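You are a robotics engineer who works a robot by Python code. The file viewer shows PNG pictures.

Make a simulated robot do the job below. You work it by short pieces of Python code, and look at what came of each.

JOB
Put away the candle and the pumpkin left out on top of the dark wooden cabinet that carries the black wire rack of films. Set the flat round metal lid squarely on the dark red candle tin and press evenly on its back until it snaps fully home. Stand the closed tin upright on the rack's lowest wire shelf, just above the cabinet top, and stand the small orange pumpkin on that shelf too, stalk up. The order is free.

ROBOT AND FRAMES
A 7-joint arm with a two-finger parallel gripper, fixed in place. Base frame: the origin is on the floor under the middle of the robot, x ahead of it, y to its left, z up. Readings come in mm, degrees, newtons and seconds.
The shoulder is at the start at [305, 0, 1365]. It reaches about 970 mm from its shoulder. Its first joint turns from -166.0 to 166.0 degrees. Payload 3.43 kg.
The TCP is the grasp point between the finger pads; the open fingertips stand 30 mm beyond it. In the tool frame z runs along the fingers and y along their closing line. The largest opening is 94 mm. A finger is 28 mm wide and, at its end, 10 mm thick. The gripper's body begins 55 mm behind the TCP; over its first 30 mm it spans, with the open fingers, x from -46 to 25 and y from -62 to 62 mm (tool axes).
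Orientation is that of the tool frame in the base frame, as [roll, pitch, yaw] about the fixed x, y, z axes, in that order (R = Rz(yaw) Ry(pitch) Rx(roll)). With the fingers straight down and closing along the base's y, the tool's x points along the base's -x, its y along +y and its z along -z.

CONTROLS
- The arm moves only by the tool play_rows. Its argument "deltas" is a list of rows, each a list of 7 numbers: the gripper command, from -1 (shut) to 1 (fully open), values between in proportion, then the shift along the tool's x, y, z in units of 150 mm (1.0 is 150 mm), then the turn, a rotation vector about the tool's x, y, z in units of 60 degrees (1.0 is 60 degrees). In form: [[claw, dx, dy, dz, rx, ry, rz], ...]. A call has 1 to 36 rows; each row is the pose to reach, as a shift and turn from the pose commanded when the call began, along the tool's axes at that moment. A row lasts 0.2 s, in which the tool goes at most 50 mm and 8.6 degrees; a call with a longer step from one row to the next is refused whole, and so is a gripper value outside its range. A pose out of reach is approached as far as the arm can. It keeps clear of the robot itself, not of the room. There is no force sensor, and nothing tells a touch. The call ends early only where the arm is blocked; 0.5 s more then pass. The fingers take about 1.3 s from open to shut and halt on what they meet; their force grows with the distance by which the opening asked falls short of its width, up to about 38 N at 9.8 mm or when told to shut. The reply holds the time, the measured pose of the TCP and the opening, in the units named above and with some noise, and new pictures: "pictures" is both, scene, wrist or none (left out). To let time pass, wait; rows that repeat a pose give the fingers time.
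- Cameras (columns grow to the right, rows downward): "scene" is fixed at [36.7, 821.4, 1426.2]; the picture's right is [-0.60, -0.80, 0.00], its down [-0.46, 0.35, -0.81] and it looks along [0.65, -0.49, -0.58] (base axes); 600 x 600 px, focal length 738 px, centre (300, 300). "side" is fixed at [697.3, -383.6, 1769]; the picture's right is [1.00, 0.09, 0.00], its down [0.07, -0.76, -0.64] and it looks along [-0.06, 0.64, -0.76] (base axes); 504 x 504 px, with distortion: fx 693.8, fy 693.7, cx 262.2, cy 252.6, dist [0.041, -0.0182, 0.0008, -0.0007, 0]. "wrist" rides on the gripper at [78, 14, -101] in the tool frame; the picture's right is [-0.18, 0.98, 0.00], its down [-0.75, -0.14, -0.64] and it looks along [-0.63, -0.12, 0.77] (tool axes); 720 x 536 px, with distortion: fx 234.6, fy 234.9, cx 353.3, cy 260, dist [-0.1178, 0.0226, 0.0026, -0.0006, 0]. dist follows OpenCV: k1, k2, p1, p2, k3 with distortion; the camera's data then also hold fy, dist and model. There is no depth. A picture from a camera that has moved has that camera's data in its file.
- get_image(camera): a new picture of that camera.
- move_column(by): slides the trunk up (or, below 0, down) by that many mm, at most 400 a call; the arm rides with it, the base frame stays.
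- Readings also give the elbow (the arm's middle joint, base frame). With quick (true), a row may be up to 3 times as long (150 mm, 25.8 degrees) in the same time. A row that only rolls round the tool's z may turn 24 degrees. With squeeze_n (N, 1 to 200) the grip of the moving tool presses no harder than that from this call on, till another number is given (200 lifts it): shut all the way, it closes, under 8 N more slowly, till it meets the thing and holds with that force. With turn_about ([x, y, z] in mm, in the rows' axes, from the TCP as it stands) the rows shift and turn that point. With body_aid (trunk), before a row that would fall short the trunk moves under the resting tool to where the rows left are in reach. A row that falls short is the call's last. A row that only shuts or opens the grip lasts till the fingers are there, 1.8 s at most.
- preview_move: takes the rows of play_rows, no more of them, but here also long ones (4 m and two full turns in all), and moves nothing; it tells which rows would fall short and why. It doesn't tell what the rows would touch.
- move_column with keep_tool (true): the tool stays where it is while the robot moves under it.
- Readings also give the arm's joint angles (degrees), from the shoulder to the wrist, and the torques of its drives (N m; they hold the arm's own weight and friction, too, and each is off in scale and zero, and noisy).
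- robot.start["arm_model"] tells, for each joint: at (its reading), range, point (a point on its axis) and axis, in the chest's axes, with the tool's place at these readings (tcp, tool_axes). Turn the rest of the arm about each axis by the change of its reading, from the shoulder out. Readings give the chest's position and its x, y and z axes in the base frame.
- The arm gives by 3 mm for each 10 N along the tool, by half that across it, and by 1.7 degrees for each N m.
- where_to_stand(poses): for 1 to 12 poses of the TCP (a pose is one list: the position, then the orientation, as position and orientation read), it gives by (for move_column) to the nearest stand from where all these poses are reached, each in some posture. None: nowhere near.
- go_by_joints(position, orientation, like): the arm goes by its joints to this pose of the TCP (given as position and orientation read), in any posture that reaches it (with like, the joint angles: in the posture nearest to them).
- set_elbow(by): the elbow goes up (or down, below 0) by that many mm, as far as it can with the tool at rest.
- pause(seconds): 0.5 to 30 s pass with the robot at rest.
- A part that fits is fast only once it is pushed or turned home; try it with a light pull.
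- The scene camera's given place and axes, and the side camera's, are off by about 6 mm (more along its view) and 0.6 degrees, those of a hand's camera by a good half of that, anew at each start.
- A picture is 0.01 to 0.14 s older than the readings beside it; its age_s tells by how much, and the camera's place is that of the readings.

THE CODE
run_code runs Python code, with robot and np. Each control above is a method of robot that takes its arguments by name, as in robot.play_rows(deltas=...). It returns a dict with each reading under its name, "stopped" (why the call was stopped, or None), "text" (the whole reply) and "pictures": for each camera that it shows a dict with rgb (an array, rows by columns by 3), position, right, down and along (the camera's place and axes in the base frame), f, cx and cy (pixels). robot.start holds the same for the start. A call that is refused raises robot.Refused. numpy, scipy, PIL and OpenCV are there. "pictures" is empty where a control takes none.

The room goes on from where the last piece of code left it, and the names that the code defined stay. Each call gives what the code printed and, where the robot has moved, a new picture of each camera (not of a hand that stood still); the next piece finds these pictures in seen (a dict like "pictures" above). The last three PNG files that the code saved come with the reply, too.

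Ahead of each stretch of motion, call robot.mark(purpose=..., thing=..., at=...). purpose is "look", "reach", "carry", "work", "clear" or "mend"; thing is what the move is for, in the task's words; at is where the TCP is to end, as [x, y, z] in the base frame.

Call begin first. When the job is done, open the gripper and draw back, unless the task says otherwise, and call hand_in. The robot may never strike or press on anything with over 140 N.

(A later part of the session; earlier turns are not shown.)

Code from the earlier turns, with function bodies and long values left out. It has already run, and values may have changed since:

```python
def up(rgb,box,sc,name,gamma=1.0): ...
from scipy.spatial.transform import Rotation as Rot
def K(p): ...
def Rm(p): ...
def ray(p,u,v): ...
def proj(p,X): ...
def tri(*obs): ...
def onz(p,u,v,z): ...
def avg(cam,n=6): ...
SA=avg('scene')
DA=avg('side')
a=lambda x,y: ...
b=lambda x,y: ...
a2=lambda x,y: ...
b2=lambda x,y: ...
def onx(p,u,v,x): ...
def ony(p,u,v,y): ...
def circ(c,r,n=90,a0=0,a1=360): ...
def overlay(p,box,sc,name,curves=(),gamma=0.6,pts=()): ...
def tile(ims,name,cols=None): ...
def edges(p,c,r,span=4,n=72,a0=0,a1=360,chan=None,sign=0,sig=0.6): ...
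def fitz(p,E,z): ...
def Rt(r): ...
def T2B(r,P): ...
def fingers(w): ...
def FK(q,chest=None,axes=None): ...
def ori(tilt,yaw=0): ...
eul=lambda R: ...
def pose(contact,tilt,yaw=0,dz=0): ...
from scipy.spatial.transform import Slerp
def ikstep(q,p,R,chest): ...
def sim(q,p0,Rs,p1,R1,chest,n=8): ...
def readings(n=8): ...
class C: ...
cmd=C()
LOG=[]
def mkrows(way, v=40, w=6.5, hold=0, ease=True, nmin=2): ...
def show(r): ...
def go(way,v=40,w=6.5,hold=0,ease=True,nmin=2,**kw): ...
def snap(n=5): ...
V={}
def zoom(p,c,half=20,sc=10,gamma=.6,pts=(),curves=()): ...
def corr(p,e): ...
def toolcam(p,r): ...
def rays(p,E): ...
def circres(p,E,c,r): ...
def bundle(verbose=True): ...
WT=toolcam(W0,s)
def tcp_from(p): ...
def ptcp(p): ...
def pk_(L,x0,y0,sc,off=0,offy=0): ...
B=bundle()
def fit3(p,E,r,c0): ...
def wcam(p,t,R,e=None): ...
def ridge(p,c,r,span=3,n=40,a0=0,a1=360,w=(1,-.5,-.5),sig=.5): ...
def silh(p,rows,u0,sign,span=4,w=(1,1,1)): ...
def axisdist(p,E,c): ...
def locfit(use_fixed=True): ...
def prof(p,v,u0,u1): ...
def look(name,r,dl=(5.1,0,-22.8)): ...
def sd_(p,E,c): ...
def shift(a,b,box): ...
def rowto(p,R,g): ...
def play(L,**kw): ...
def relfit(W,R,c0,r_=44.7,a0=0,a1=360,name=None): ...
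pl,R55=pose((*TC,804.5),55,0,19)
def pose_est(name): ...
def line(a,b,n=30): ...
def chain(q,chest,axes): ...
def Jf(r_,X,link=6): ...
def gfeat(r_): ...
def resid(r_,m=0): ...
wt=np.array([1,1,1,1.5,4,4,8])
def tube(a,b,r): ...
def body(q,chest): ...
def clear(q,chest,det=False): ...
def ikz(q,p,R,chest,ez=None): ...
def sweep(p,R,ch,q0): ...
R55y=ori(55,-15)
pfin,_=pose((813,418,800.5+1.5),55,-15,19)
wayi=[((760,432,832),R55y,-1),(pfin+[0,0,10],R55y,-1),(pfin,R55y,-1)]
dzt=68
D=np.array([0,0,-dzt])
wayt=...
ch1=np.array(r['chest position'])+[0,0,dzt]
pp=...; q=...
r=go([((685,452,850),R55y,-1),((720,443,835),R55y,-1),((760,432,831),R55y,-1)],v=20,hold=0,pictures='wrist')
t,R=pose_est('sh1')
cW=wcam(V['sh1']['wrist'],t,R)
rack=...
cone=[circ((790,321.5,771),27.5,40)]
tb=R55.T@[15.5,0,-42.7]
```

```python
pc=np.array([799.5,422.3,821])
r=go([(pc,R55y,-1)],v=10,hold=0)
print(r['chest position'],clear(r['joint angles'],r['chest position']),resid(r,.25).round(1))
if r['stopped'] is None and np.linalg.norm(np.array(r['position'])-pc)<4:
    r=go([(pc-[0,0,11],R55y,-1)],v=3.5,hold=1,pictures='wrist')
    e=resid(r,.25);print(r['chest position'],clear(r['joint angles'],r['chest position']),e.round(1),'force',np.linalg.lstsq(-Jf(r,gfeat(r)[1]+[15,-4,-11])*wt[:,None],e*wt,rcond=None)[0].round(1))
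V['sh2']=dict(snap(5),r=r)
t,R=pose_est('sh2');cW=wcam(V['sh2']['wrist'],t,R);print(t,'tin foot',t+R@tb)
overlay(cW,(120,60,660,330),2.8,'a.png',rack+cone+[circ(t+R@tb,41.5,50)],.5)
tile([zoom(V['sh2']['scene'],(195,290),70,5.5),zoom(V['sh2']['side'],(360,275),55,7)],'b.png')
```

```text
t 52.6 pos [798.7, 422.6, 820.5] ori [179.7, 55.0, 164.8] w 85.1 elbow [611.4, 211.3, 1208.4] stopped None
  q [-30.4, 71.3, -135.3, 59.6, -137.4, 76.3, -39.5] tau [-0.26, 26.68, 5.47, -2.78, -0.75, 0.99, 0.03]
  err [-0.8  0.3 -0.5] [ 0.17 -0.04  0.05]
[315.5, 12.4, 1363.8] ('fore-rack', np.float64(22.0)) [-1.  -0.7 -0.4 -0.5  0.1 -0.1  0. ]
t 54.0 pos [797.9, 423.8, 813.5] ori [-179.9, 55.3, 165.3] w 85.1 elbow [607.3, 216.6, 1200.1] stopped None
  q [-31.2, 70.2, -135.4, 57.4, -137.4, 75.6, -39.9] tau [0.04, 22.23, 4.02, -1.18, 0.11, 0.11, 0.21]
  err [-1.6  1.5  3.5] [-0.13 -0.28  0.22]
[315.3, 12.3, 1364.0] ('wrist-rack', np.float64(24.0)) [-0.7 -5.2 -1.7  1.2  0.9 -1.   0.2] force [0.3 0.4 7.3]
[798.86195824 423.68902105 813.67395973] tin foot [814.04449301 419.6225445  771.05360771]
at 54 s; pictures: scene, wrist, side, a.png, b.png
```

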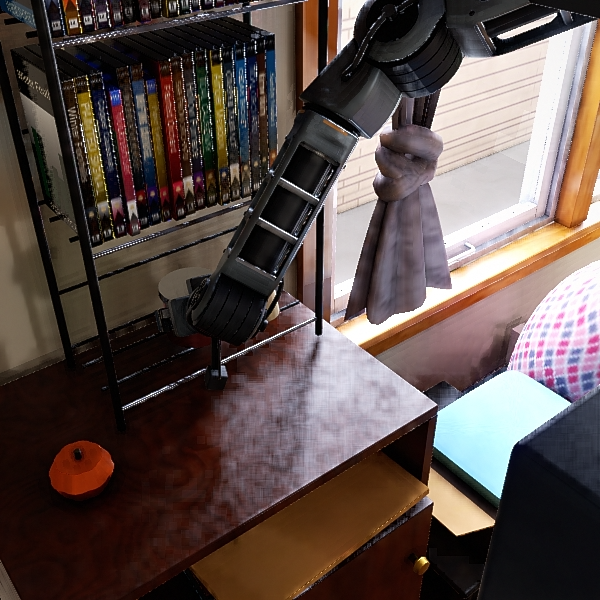

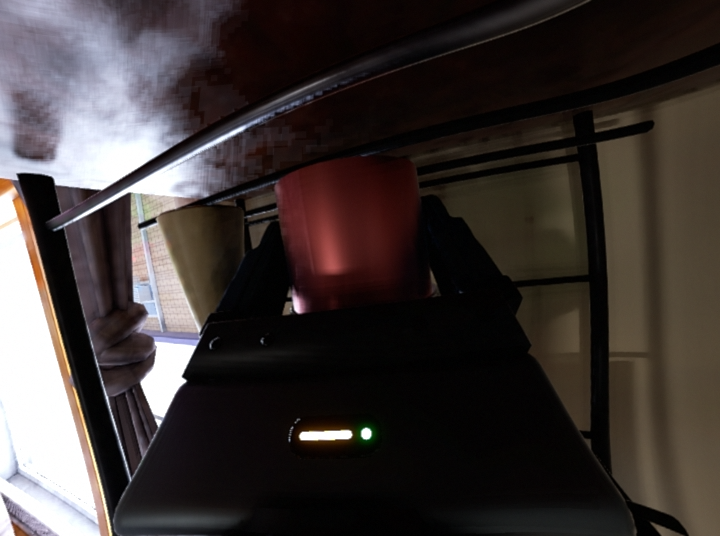

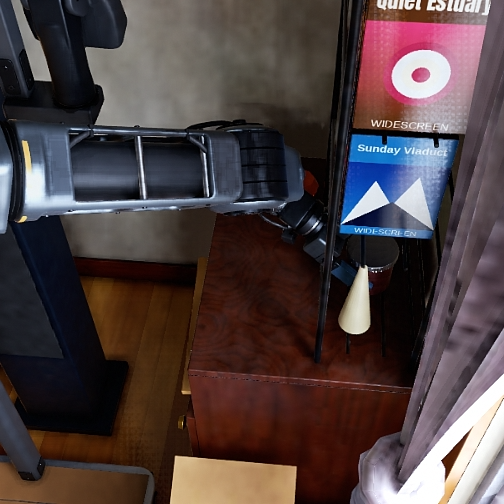

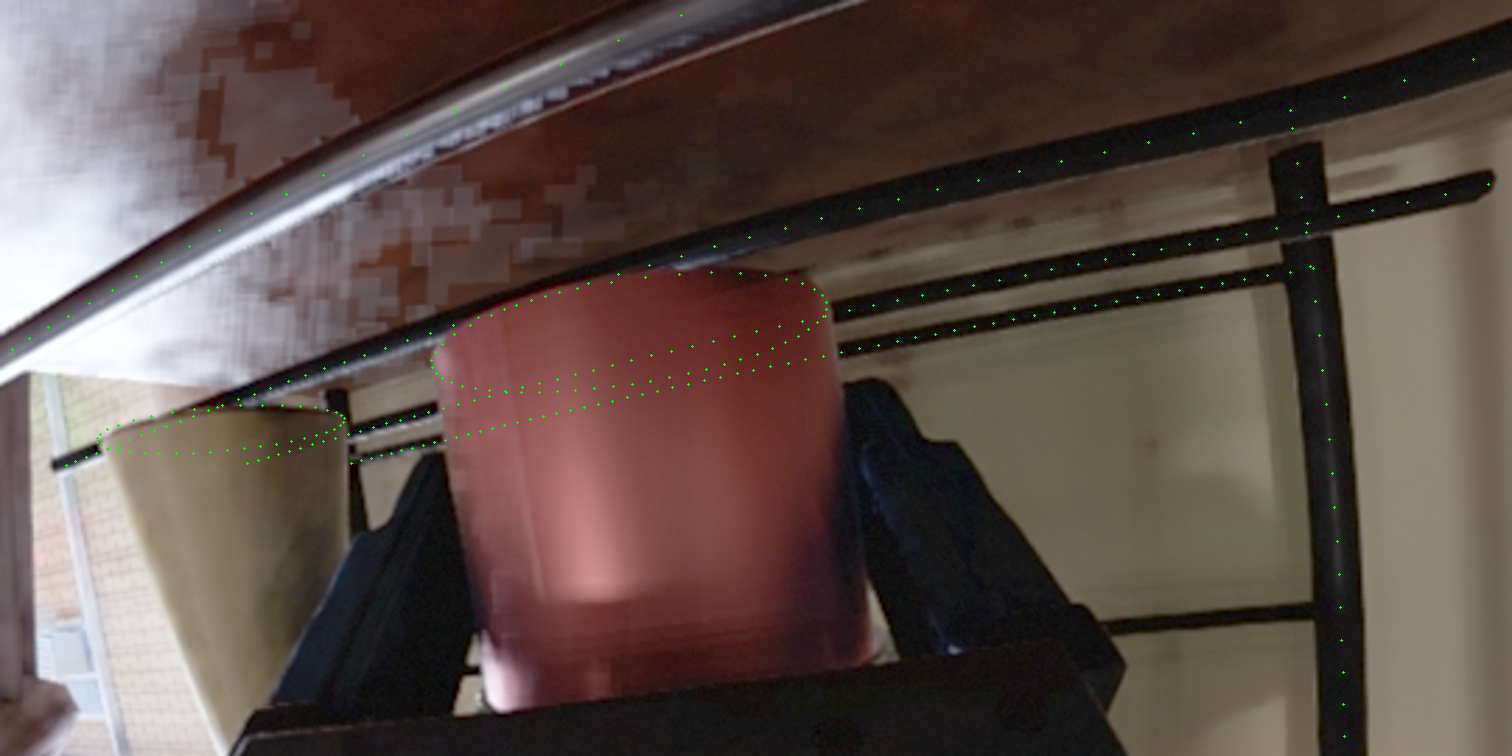

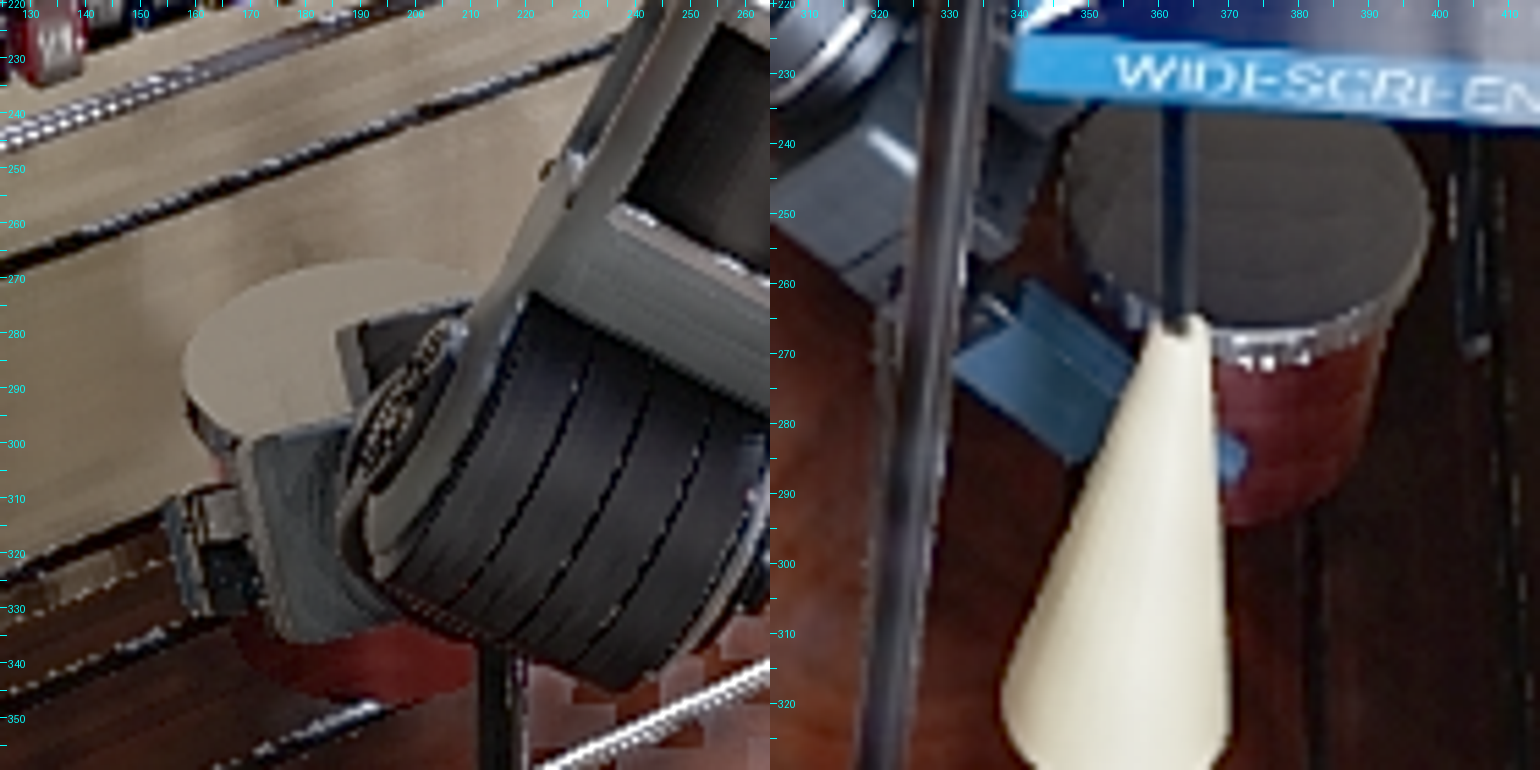

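```python
PK=np.array([679.7,662.0])
def pumpk(c,z0,rb_=24,re=36,rt=24,he=22,h=46): return [circ((*c,z0),rb_,30),circ((*c,z0+he),re,40),circ((*c,z0+h),rt,30)]
cv=pumpk(PK,730.5)
ims=[]
for n,c in (('hov',(573,262)),('grip',(583,275)),('hi',(452,126))):
    t,R=pose_est(n);ims.append(zoom(wcam(V[n]['wrist'],t,R),c,60 if n!='hi' else 30,4.5 if n!='hi' else 9,curves=cv,gamma=.5))
ims+=[zoom(corr(SA,B['S']),(82,472),45,6,curves=cv,gamma=.5),zoom(corr(DA,B['D']),(300,186),27,10,curves=cv,gamma=.5)]
tile(ims,'a.png',3)
```

```text
at 54 s; pictures: a.png
```

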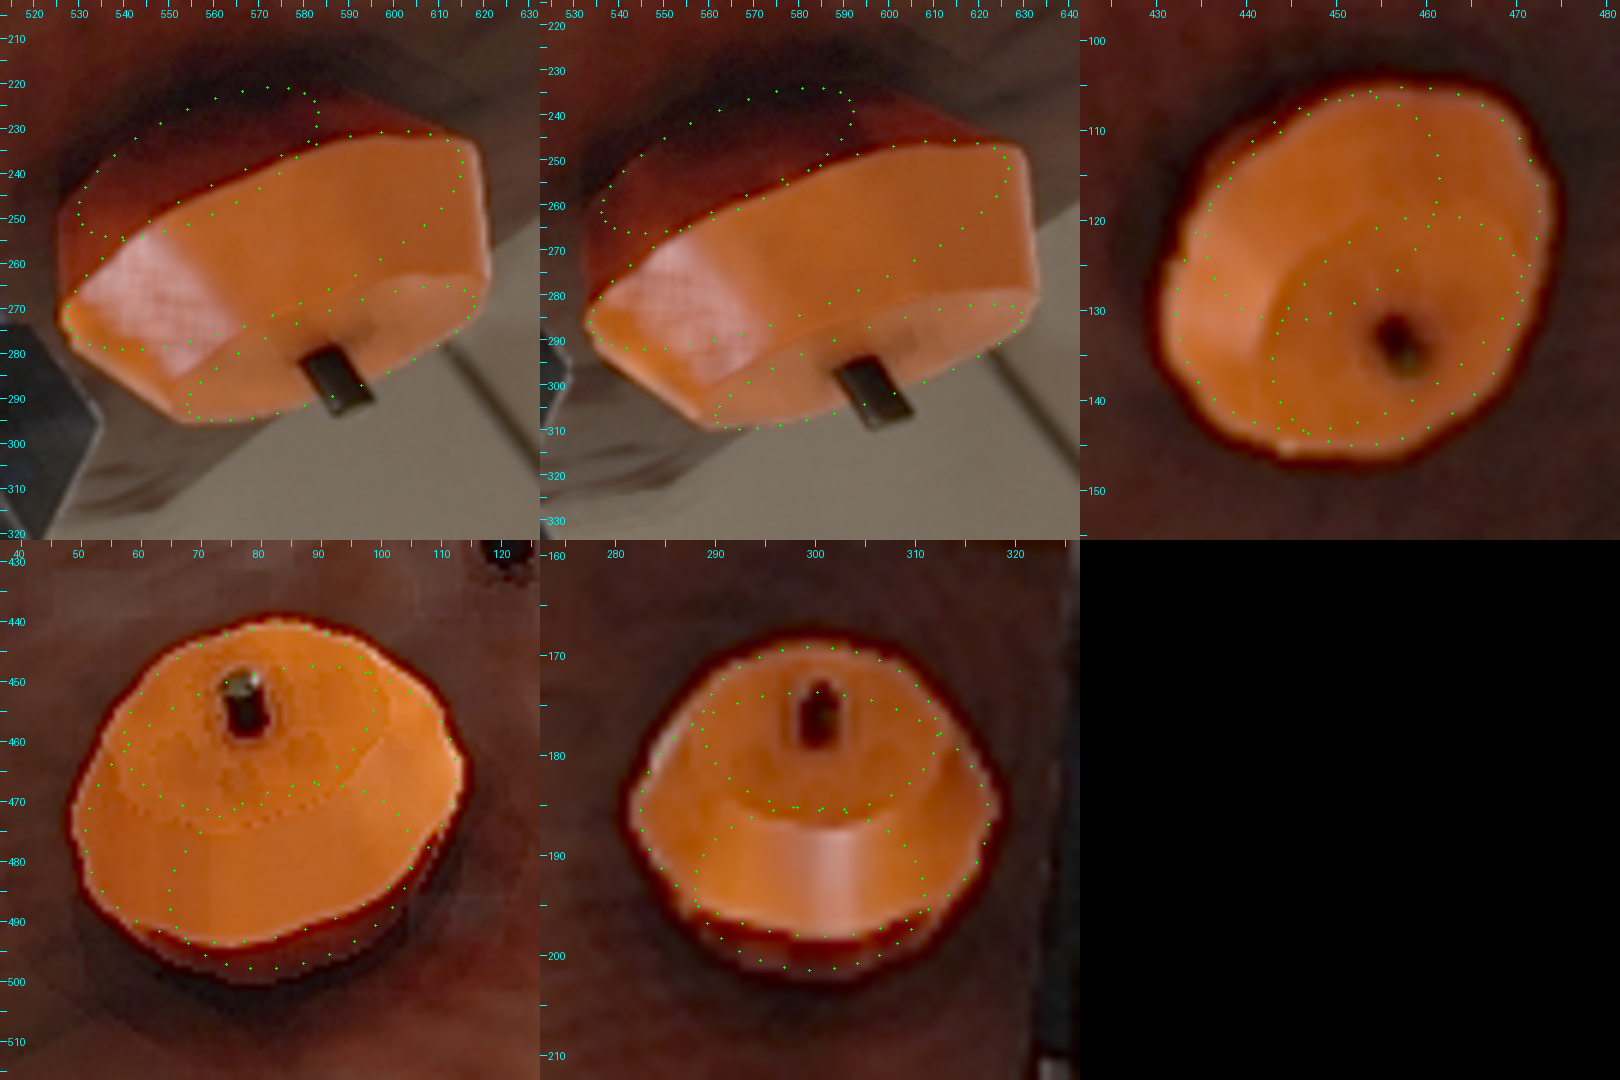

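```python
robot.mark(purpose='clear',thing='closed candle tin',at=[742,438,812])
pD=cmd.p+[0,0,2.5];hv=np.array([np.cos(np.radians(-15)),np.sin(np.radians(-15)),0])
R5=ori(55,-5)
L=[(pD,R55y,-1),(pD,R55y,1),(pD-4*hv+[0,0,1],R55y,1),(pD-14*hv+[0,0,2],R55y,1),(pD-27*hv+[0,0,3],R55y,1),(pD-40*hv+[0,0,3],ori(55,-13),1),(pD-52*hv+[0,0,2],ori(55,-9),1),((742,438,811),ori(55,-6),1)]
r=play(L)
print(clear(r['joint angles'],r['chest position']),resid(r).round(1))
V['rel']=dict(snap(4),r=r)
t,R=pose_est('rel');cW=wcam(V['rel']['wrist'],t,R);print(t)
tinc=[circ((814,419.6,771),41.5,50),circ((814,419.6,851.5),44.7,50),circ((814,419.6,840),45.2,50)]
overlay(cW,(120,60,660,330),2.8,'a.png',rack+cone+tinc,.5)
for lat in (-57,-47,47,57): print((t+R@[14,lat,30]).round(1))
```

```text
t 56.3 pos [740.9, 440.1, 811.7] ori [-179.7, 55.1, 174.2] w 93.8 elbow [605.3, 220.8, 1212.6] stopped None
  q [-32.3, 72.0, -137.9, 68.6, -141.9, 78.2, -35.4] tau [1.51, 24.07, 5.91, -1.13, -0.47, 0.75, 0.05]
  err [-1.1  2.1  0.7] [-0.18 -0.08 -0.05]
('fore-rack', np.float64(35.0)) [ 0.8 -0.6 -0.  -0.   0.  -0.1  0.1]
[740.90431319 439.93363242 811.39770441]
[751.4 381.4 782.9]
[752.4 391.4 782.9]
[762.4 484.8 782.6]
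[763.4 494.8 782.6]
at 56 s; pictures: scene, wrist, side, a.png
```

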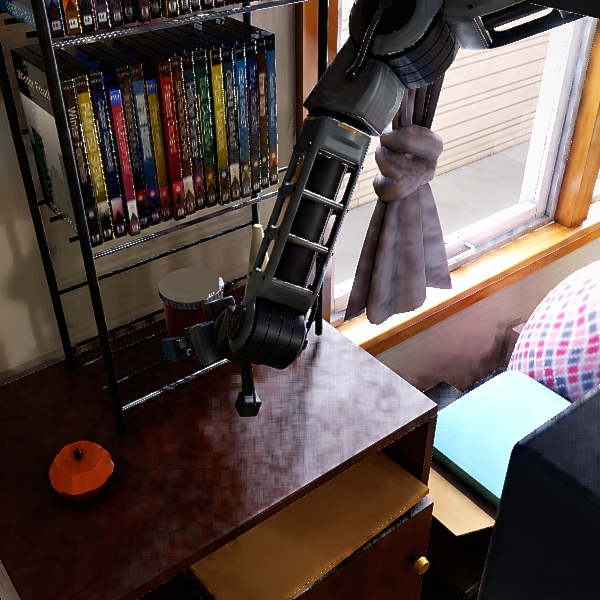

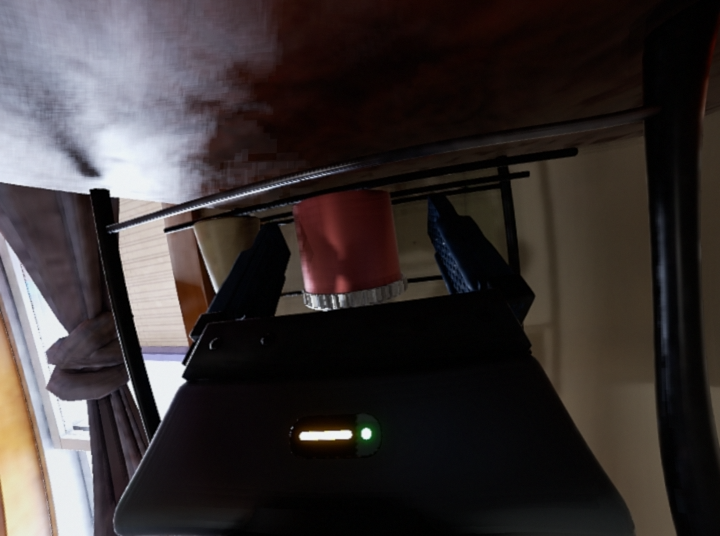

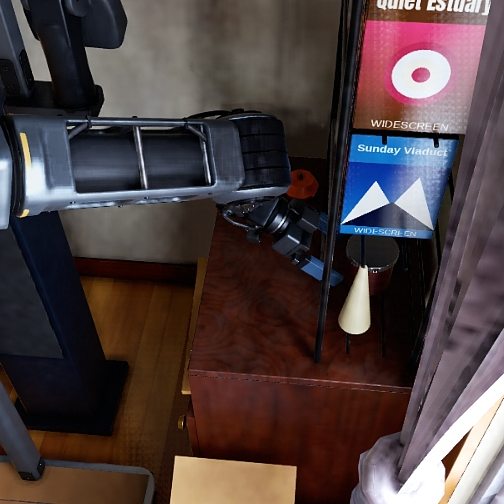

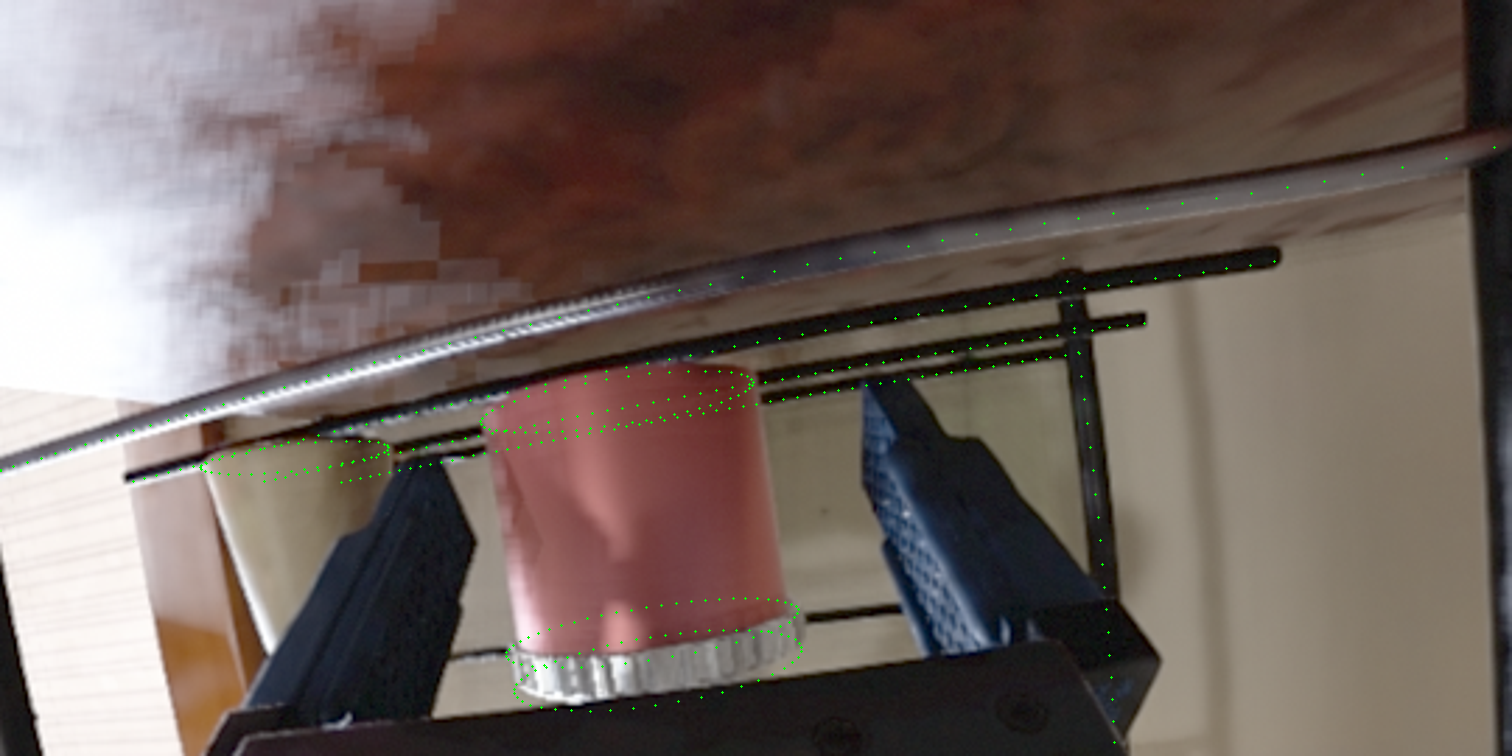

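```python
robot.mark(purpose='look',thing='feel whether the lowest shelf bears between its wires, for the pumpkin',at=[741,440,794])
pE=cmd.p.copy();RE=cmd.R
r=play([(pE-[0,0,dz],RE,1) for dz in (5,10,14,17,17)],pictures='wrist')
e=resid(r);print(e.round(1),'force',np.linalg.lstsq(-Jf(r,gfeat(r)[1]+[16,0,-29])*wt[:,None],e*wt,rcond=None)[0].round(1))
V['probe']=dict(snap(5),r=r)
t,R=pose_est('probe');cW=wcam(V['probe']['wrist'],t,R);print(t)
overlay(cW,(120,100,660,330),2.8,'a.png',rack,.5)
zoom(cW,(345,225),70,10,gamma=.4).save('b.png')
for lat in (-57,57): print((t+R@[13.4,lat,30]).round(1))
```

```text
t 57.4 pos [740.7, 440.5, 799.2] ori [180.0, 55.4, 173.9] w 93.7 elbow [599.8, 222.9, 1199.6] stopped None
  q [-33.4, 70.1, -138.1, 65.1, -142.3, 76.8, -35.5] tau [0.87, 19.93, 4.52, -1.07, -0.16, -0.61, 0.13]
  err [-1.3  2.5  5.2] [-0.04 -0.4  -0.1 ]
[ 0.1 -4.8 -1.1  0.2  0.3 -1.4  0.1] force [-3.  -2.  10.1]
[741.37573074 440.80650978 798.53087595]
[752.2 382.3 770.4]
[764.5 495.7 770.5]
at 57 s; pictures: scene, wrist, side, a.png, b.png
```

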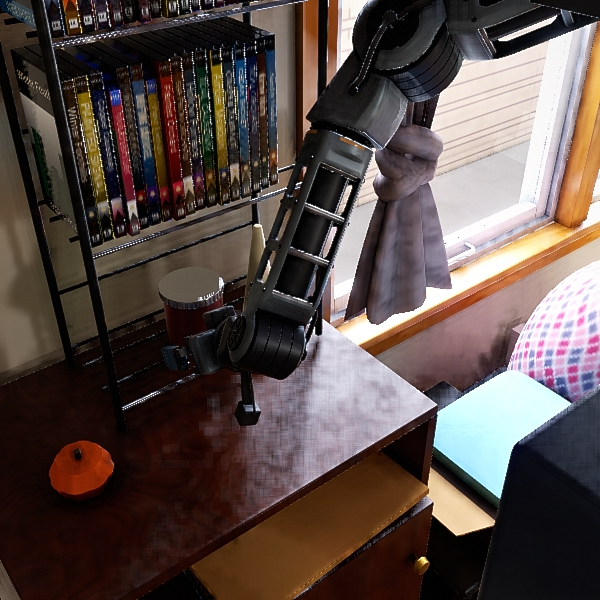

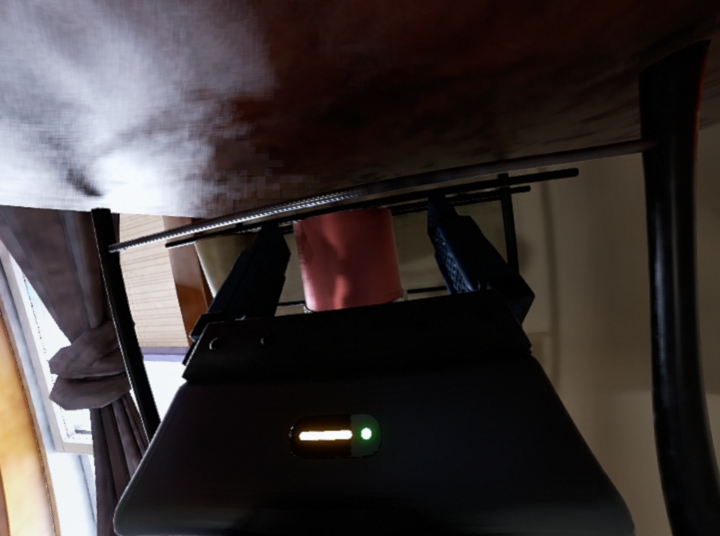

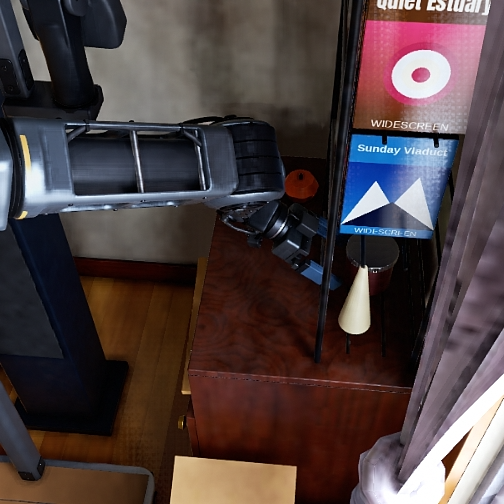

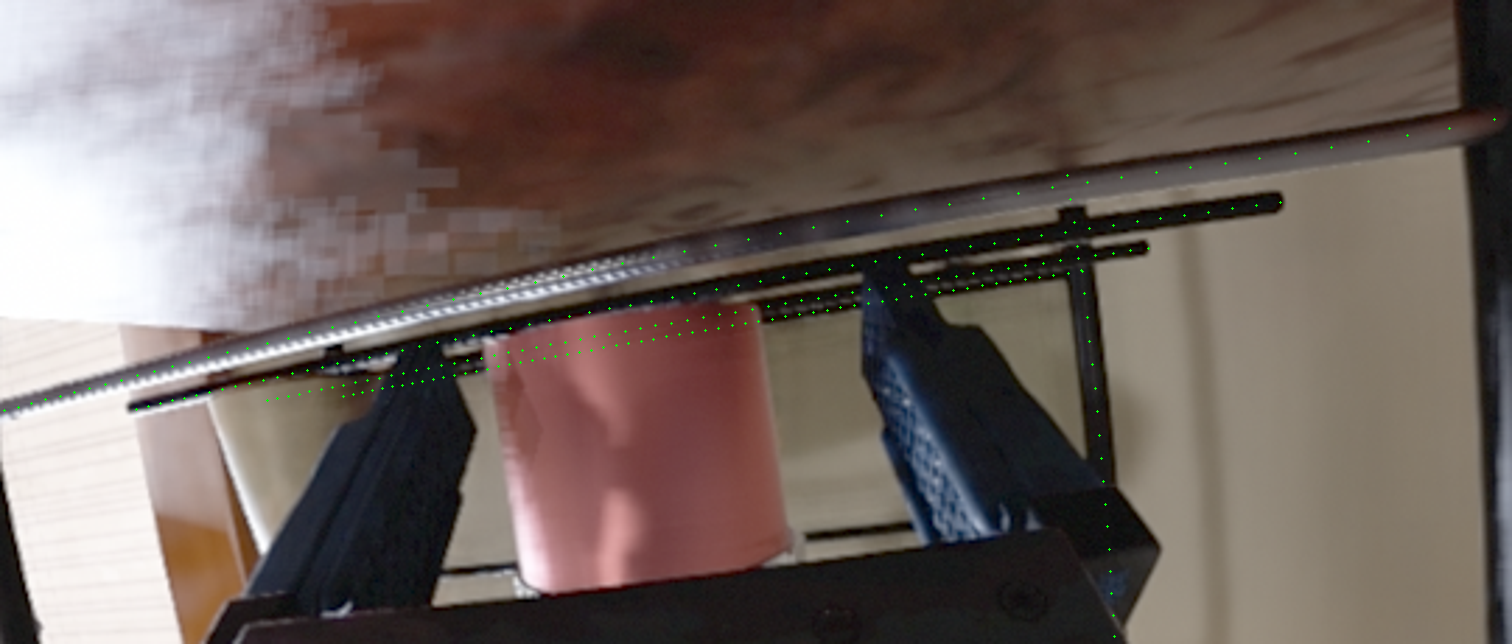

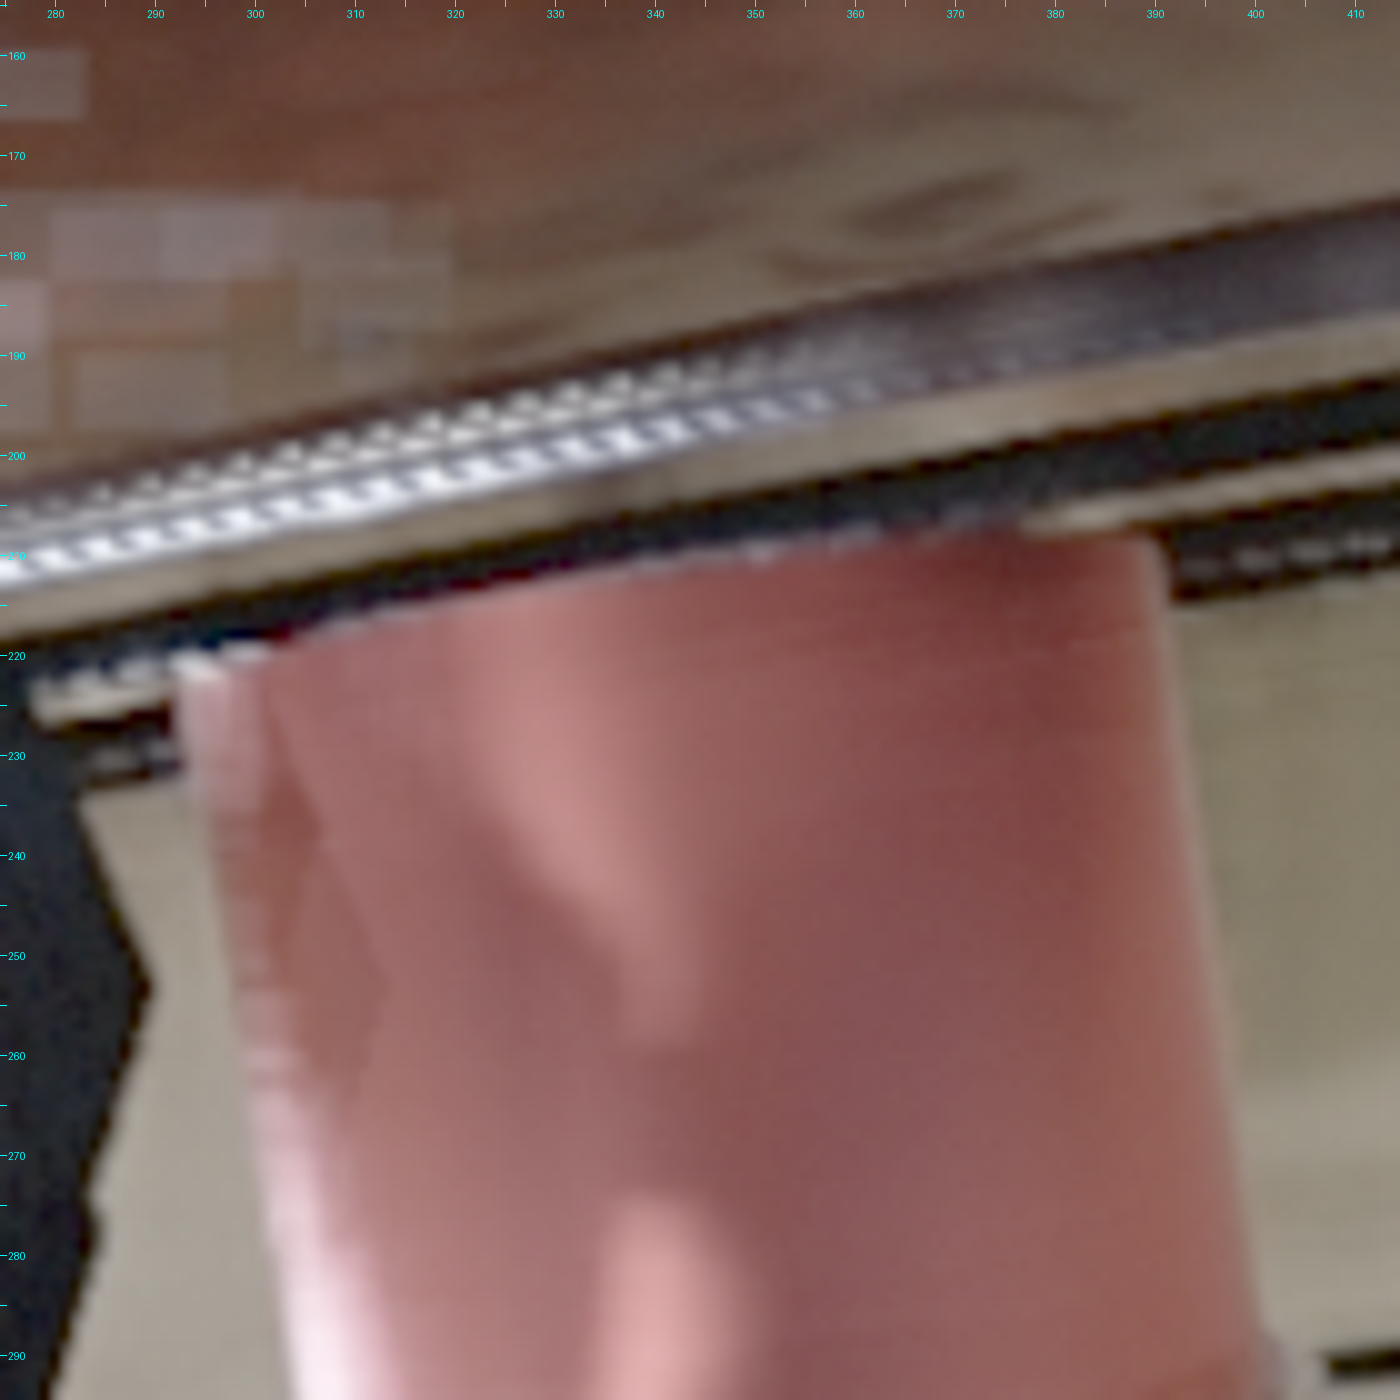

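```python
wt_=corr(WT,B['W'])
for n,uv in dict(front_l=(207,323),front_r=(499,289),mid_l=(184,379),mid_r=(531,352)).items(): print(n,onx(wt_,*uv,25),onx(wt_,*uv,21))
def hand_pts(w):
    P=[]
    for sg in(1,-1):
        for z in np.arange(-55,31,5.):
            th=10 if z>10 else 15;hw=14 if z>10 else 16
            for x in np.linspace(-hw,hw,5):
                for y in (w/2,w/2+th): P.append((x,sg*y,z))
    hb=max(57,w/2+15)
    for z in np.arange(-115,-54,6.):
        for x in np.linspace(-25,25,6):
            for y in np.linspace(-hb,hb,13): P.append((x,y,z))
        for y in (-25,0,25): P.append((-46,y,z))
    for d in np.array(np.meshgrid([-16,16],[-16,16],[-28,2])).reshape(3,-1).T: P.append(WT['position']+Rm(WT).T@d)
    return np.array(P)
def hclear(p,R,w,skip=()):
    X=np.array(p)+hand_pts(w)@R.T;o={}
    o['postL']=np.hypot(X[:,0]-733,X[:,1]-587).min()-6.5
    def cyl(c,r,z1): return np.hypot(np.maximum(np.hypot(X[:,0]-c[0],X[:,1]-c[1])-r,0),np.maximum(X[:,2]-z1,0)).min()
    o['tin']=min(cyl((814,419.6),42.6,852),np.sqrt(np.maximum(np.hypot(X[:,0]-814,X[:,1]-419.6)-45.3,0)**2+np.maximum(abs(X[:,2]-846)-6,0)**2).min())
    o['pump']=cyl(PK,38,776);o['table']=X[:,2].min()-731
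    o['shelf']=np.sqrt(np.maximum(729-X[:,0],0)**2+np.maximum(X[:,1]-590,0)**2+np.maximum(X[:,2]-771,0)**2).min()
    o['shelf2']=np.hypot(np.maximum(729-X[:,0],0),np.maximum(990-X[:,2],0)).min()
    return {k:round(float(v)) for k,v in o.items() if k not in skip}
def check(way,w,p,R,q,ch,n=4,skip=()):
    for p1,R1,_ in way:
        p1=np.array(p1,float);sl=Slerp([0,1],Rot.from_matrix([R,R1]));hs=[];cs=[]
        for k in np.linspace(0,1,n+1)[1:]:
            pk,Rk=p+(p1-p)*k,sl(k).as_matrix();q,e=ikz(q,pk,Rk,ch);hs.append(hclear(pk,Rk,w,skip));cs.append(clear(q,ch)[1])
        print(p1.round(),{k:min(h[k] for h in hs) for k in hs[0]},'arm',min(cs),q.round(),'|',(sweep(p1,R1,ch,q) or '')[:38]);p,R=p1,R1
    return q
pg,Rg=pose((*PK,755),50,38,20);zg=Rg[:,2];print(pg)
wayp=[((730,441,812),RE,1),((690,462,826),ori(54,2),1),((640,535,830),ori(52,22),1),(pg-55*zg,Rg,1),(pg,Rg,1)]
chn=np.array(r['chest position']);check(wayp,94,t,R,r['joint angles'],chn)
print(robot.preview_move(deltas=mkrows(wayp,v=25))['text'])
for xy in [(775,512),(780,514),(785,517),(790,519)]:
    for yaw in (0,5,10):
        p,Rr=pose((*xy,795.5),50,yaw,20);print(xy,yaw,hclear(p,Rr,82,('pump','table','shelf2')))
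```

```text
front_l [ 25.  -44.5 -55.9] [ 21.  -48.9 -52.6]
front_r [ 25.   45.7 -56.6] [ 21.   48.1 -53.4]
mid_l [ 25.  -42.7 -74.5] [ 21.  -46.9 -72.7]
mid_r [ 25.   44.4 -75.7] [ 21.   46.8 -73.9]
[667.62697482 652.56751896 767.85575219]
[730. 441. 812.] {'postL': 76, 'tin': 13, 'pump': 121, 'table': 42, 'shelf': 2, 'shelf2': 98} arm 38.0 [ -33.   72. -138.   70. -141.   79.  -35.] | worst 35.0 best 52.0 balanced 35.0 el 
[690. 462. 826.] {'postL': 62, 'tin': 26, 'pump': 105, 'table': 56, 'shelf': 16, 'shelf2': 101} arm 39.0 [ -34.   75. -138.   78. -144.   80.  -35.] | worst 38.0 best 56.0 balanced 38.0 el 
[640. 535. 830.] {'postL': 48, 'tin': 55, 'pump': 51, 'table': 67, 'shelf': 40, 'shelf2': 114} arm 50.0 [ -39.   77. -140.   79. -151.   70.  -41.] | worst 53.0 best 76.0 balanced 56.0 el 
[634. 627. 803.] {'postL': 34, 'tin': 115, 'pump': 20, 'table': 42, 'shelf': 43, 'shelf2': 134} arm 70.0 [ -47.   73. -140.   60. -153.   49.  -51.] | worst 85.0 best 102.0 balanced 102.0 e
[668. 653. 768.] {'postL': 23, 'tin': 167, 'pump': 9, 'table': 7, 'shelf': 25, 'shelf2': 144} arm 102.0 [ -53.   64. -139.   35. -147.   36.  -60.] | worst 101.0 best 102.0 balanced 102.0 
would fall short: row 12, 13, 14, 15 (row 12: the arm would meet the robot's body; short by 18.0 mm and 2.0 degrees; another posture of the arm reaches the last pose; with body_aid the robot looks for a place from which the rows are in reach)
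(775, 512) 0 {'postL': 12, 'tin': 4, 'shelf': 7}
(775, 512) 5 {'postL': 16, 'tin': 4, 'shelf': 7}
(775, 512) 10 {'postL': 19, 'tin': 4, 'shelf': 7}
(780, 514) 0 {'postL': 10, 'tin': 4, 'shelf': 7}
(780, 514) 5 {'postL': 13, 'tin': 4, 'shelf': 7}
(780, 514) 10 {'postL': 18, 'tin': 3, 'shelf': 7}
(785, 517) 0 {'postL': 7, 'tin': 5, 'shelf': 7}
(785, 517) 5 {'postL': 11, 'tin': 4, 'shelf': 7}
(785, 517) 10 {'postL': 15, 'tin': 3, 'shelf': 7}
(790, 519) 0 {'postL': 5, 'tin': 6, 'shelf': 7}
(790, 519) 5 {'postL': 9, 'tin': 4, 'shelf': 7}
(790, 519) 10 {'postL': 13, 'tin': 4, 'shelf': 7}
at 57 s; pictures: scene, wrist, side
```

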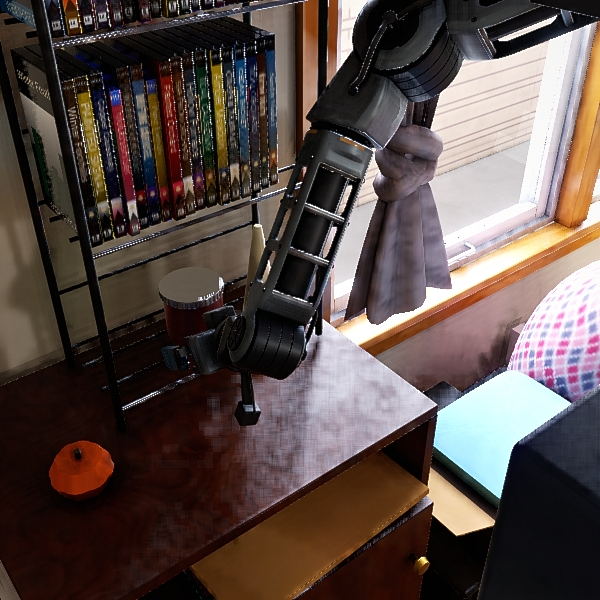

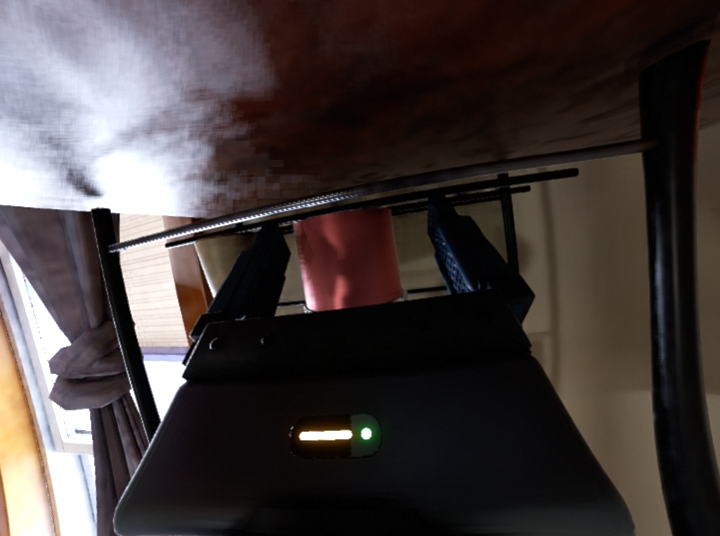

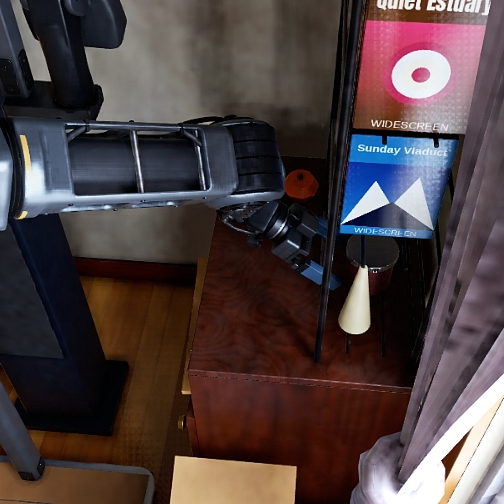

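```python
def trial(tilt,yaw,dz,place=False):
    pg,Rg=pose((*PK,755),tilt,yaw,20);zg=Rg[:,2];D=np.array([0,0,-dz])
    w=[((730,441,812),RE,1),(np.array((690,462,826))+D,ori(54,2),1),(np.array((650,535,830))+D,ori((54+tilt)/2,yaw*.6),1),(pg-55*zg+D,Rg,1),(pg+D,Rg,1)]
    return robot.preview_move(deltas=mkrows(w,v=30))['text'][:130]
for dz in (0,-40,-80,-120):
    for tilt,yaw in ((50,38),(45,45),(40,45),(45,55),(50,50)):
        pg,Rg=pose((*PK,755),tilt,yaw,20)
        print(dz,tilt,yaw,hclear(pg,Rg,94)['postL'],hclear(pg,Rg,94)['shelf'],trial(tilt,yaw,dz))
```

```text
0 50 38 23 25 would fall short: row 10, 11, 12, 13 (row 10: the arm would meet the robot's body; short by 20.0 mm and 3.0 degrees; another postu
0 45 45 22 24 every row is in reach
0 40 45 22 24 would fall short: row 12 (row 12: the arm would meet the robot's body; short by 9.0 mm and 0.0 degrees; another posture of the arm
0 45 55 18 20 would fall short: row 14 (row 14: the arm would meet the robot's body; short by 9.0 mm and 0.0 degrees; another posture of the arm
0 50 50 21 22 would fall short: row 11, 12, 13, 14 (row 11: the arm would meet the robot's body; short by 26.0 mm and 6.0 degrees; another postu
-40 50 38 23 25 would fall short: row 13, 14 (row 13: the arm would meet the robot's body; short by 16.0 mm and 0.0 degrees; another posture of th
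-40 45 45 22 24 would fall short: row 13 (row 13: the arm would meet the robot's body; short by 11.0 mm and 0.0 degrees; another posture of the ar
-40 40 45 22 24 would fall short: row 14 (row 14: the arm would meet the robot's body; short by 7.0 mm and 0.0 degrees; another posture of the arm
-40 45 55 18 20 every row is in reach
-40 50 50 21 22 would fall short: row 13, 14, 15 (row 13: the arm would meet the robot's body; short by 8.0 mm and 0.0 degrees; another posture of
-80 50 38 23 25 every row is in reach
-80 45 45 22 24 every row is in reach
-80 40 45 22 24 every row is in reach
-80 45 55 18 20 every row is in reach
-80 50 50 21 22 every row is in reach
-120 50 38 23 25 every row is in reach
-120 45 45 22 24 every row is in reach
-120 40 45 22 24 every row is in reach
-120 45 55 18 20 every row is in reach
-120 50 50 21 22 every row is in reach
at 57 s; pictures: scene, wrist, side
```

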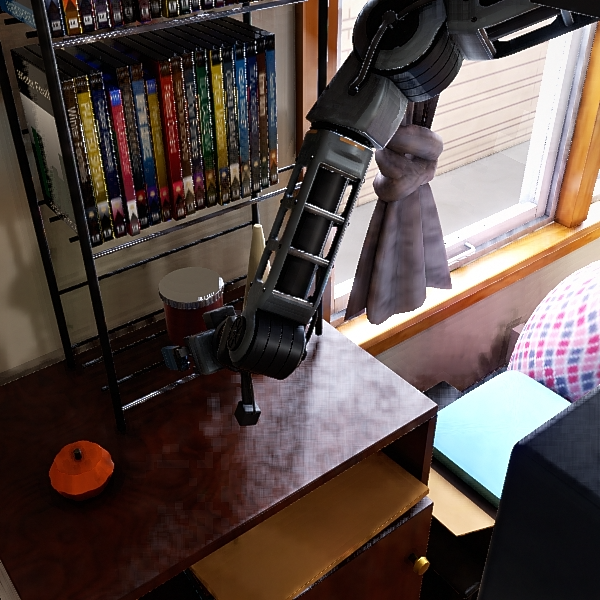

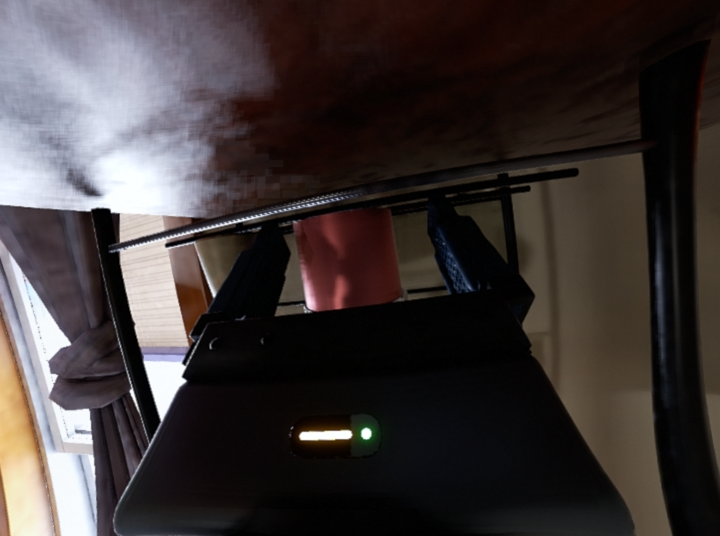

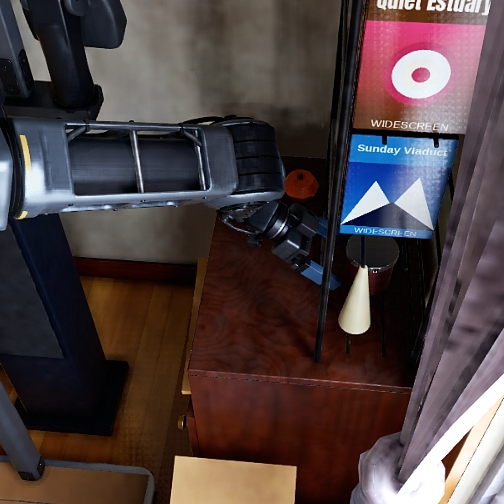

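```python
pg,Rg=pose((*PK,755),50,42,20);zg=Rg[:,2];DT=85
ppre=pg-20*zg+[1,0,DT]
wayp=[((736,439,812),RE,1),((692,465,842),ori(54,3),1),((652,545,866),ori(52,24),1),(ppre,Rg,1)]
check(wayp,94,t,R,r['joint angles'],chn)
pv=robot.preview_move(deltas=mkrows(wayp+[(pg+[1,0,DT],Rg,1)],v=25))['text'];print(pv)
if 'every row' in pv:
    robot.mark(purpose='reach',thing='small orange pumpkin',at=[float(x) for x in pg.round()])
    r=go(wayp,v=25,hold=0,pictures='wrist');print(r['chest position'],clear(r['joint angles'],r['chest position']))
    V['pk0']=dict(snap(4),r=r)
    t,R=pose_est('pk0');cW=wcam(V['pk0']['wrist'],t,R);print(t)
    cv=pumpk(PK,730.5,26.5,37,26.5,22.5,45)
    zoom(cW,proj(cW,[*PK,753])[0],70,7,curves=cv,gamma=.5).save('a.png')
    cS=corr(V['pk0']['scene'],B['S']);cD=corr(V['pk0']['side'],B['D'])
    tile([zoom(cS,(192,305),50,8,curves=tinc),zoom(cD,(370,265),40,10,curves=tinc)],'b.png')
```

```text
[736. 439. 812.] {'postL': 77, 'tin': 12, 'pump': 122, 'table': 42, 'shelf': 2, 'shelf2': 94} arm 36.0 [ -32.   72. -138.   70. -142.   79.  -35.] | worst 33.0 best 50.0 balanced 33.0 el 
[692. 465. 842.] {'postL': 58, 'tin': 21, 'pump': 108, 'table': 60, 'shelf': 20, 'shelf2': 95} arm 36.0 [ -33.   77. -138.   80. -144.   80.  -35.] | worst 32.0 best 49.0 balanced 32.0 el 
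[652. 545. 866.] {'postL': 40, 'tin': 47, 'pump': 68, 'table': 88, 'shelf': 53, 'shelf2': 94} arm 42.0 [ -37.   81. -139.   82. -151.   69.  -43.] | worst 37.0 best 63.0 balanced 42.0 el 
[658. 641. 866.] {'postL': 11, 'tin': 110, 'pump': 60, 'table': 105, 'shelf': 70, 'shelf2': 83} arm 52.0 [ -43.   81. -139.   67. -152.   47.  -56.] | worst 51.0 best 85.0 balanced 58.0 el 
every row is in reach
t 60.6 pos [656.4, 641.8, 867.0] ori [179.7, 49.9, -138.0] w 93.8 elbow [588.2, 260.2, 1238.6] stopped None
  q [-37.8, 75.6, -128.7, 67.4, -157.8, 50.5, -64.7] tau [0.84, 25.46, 7.01, -1.23, -0.7, 0.3, 0.13]
  err [-1.5  0.3  1.3] [0.08 0.2  0.23]
[315.2, 14.0, 1362.4] ('fore-rack', np.float64(55.0))
[656.76237071 642.84831769 866.8773385 ]
at 61 s; pictures: scene, wrist, side, a.png, b.png
```

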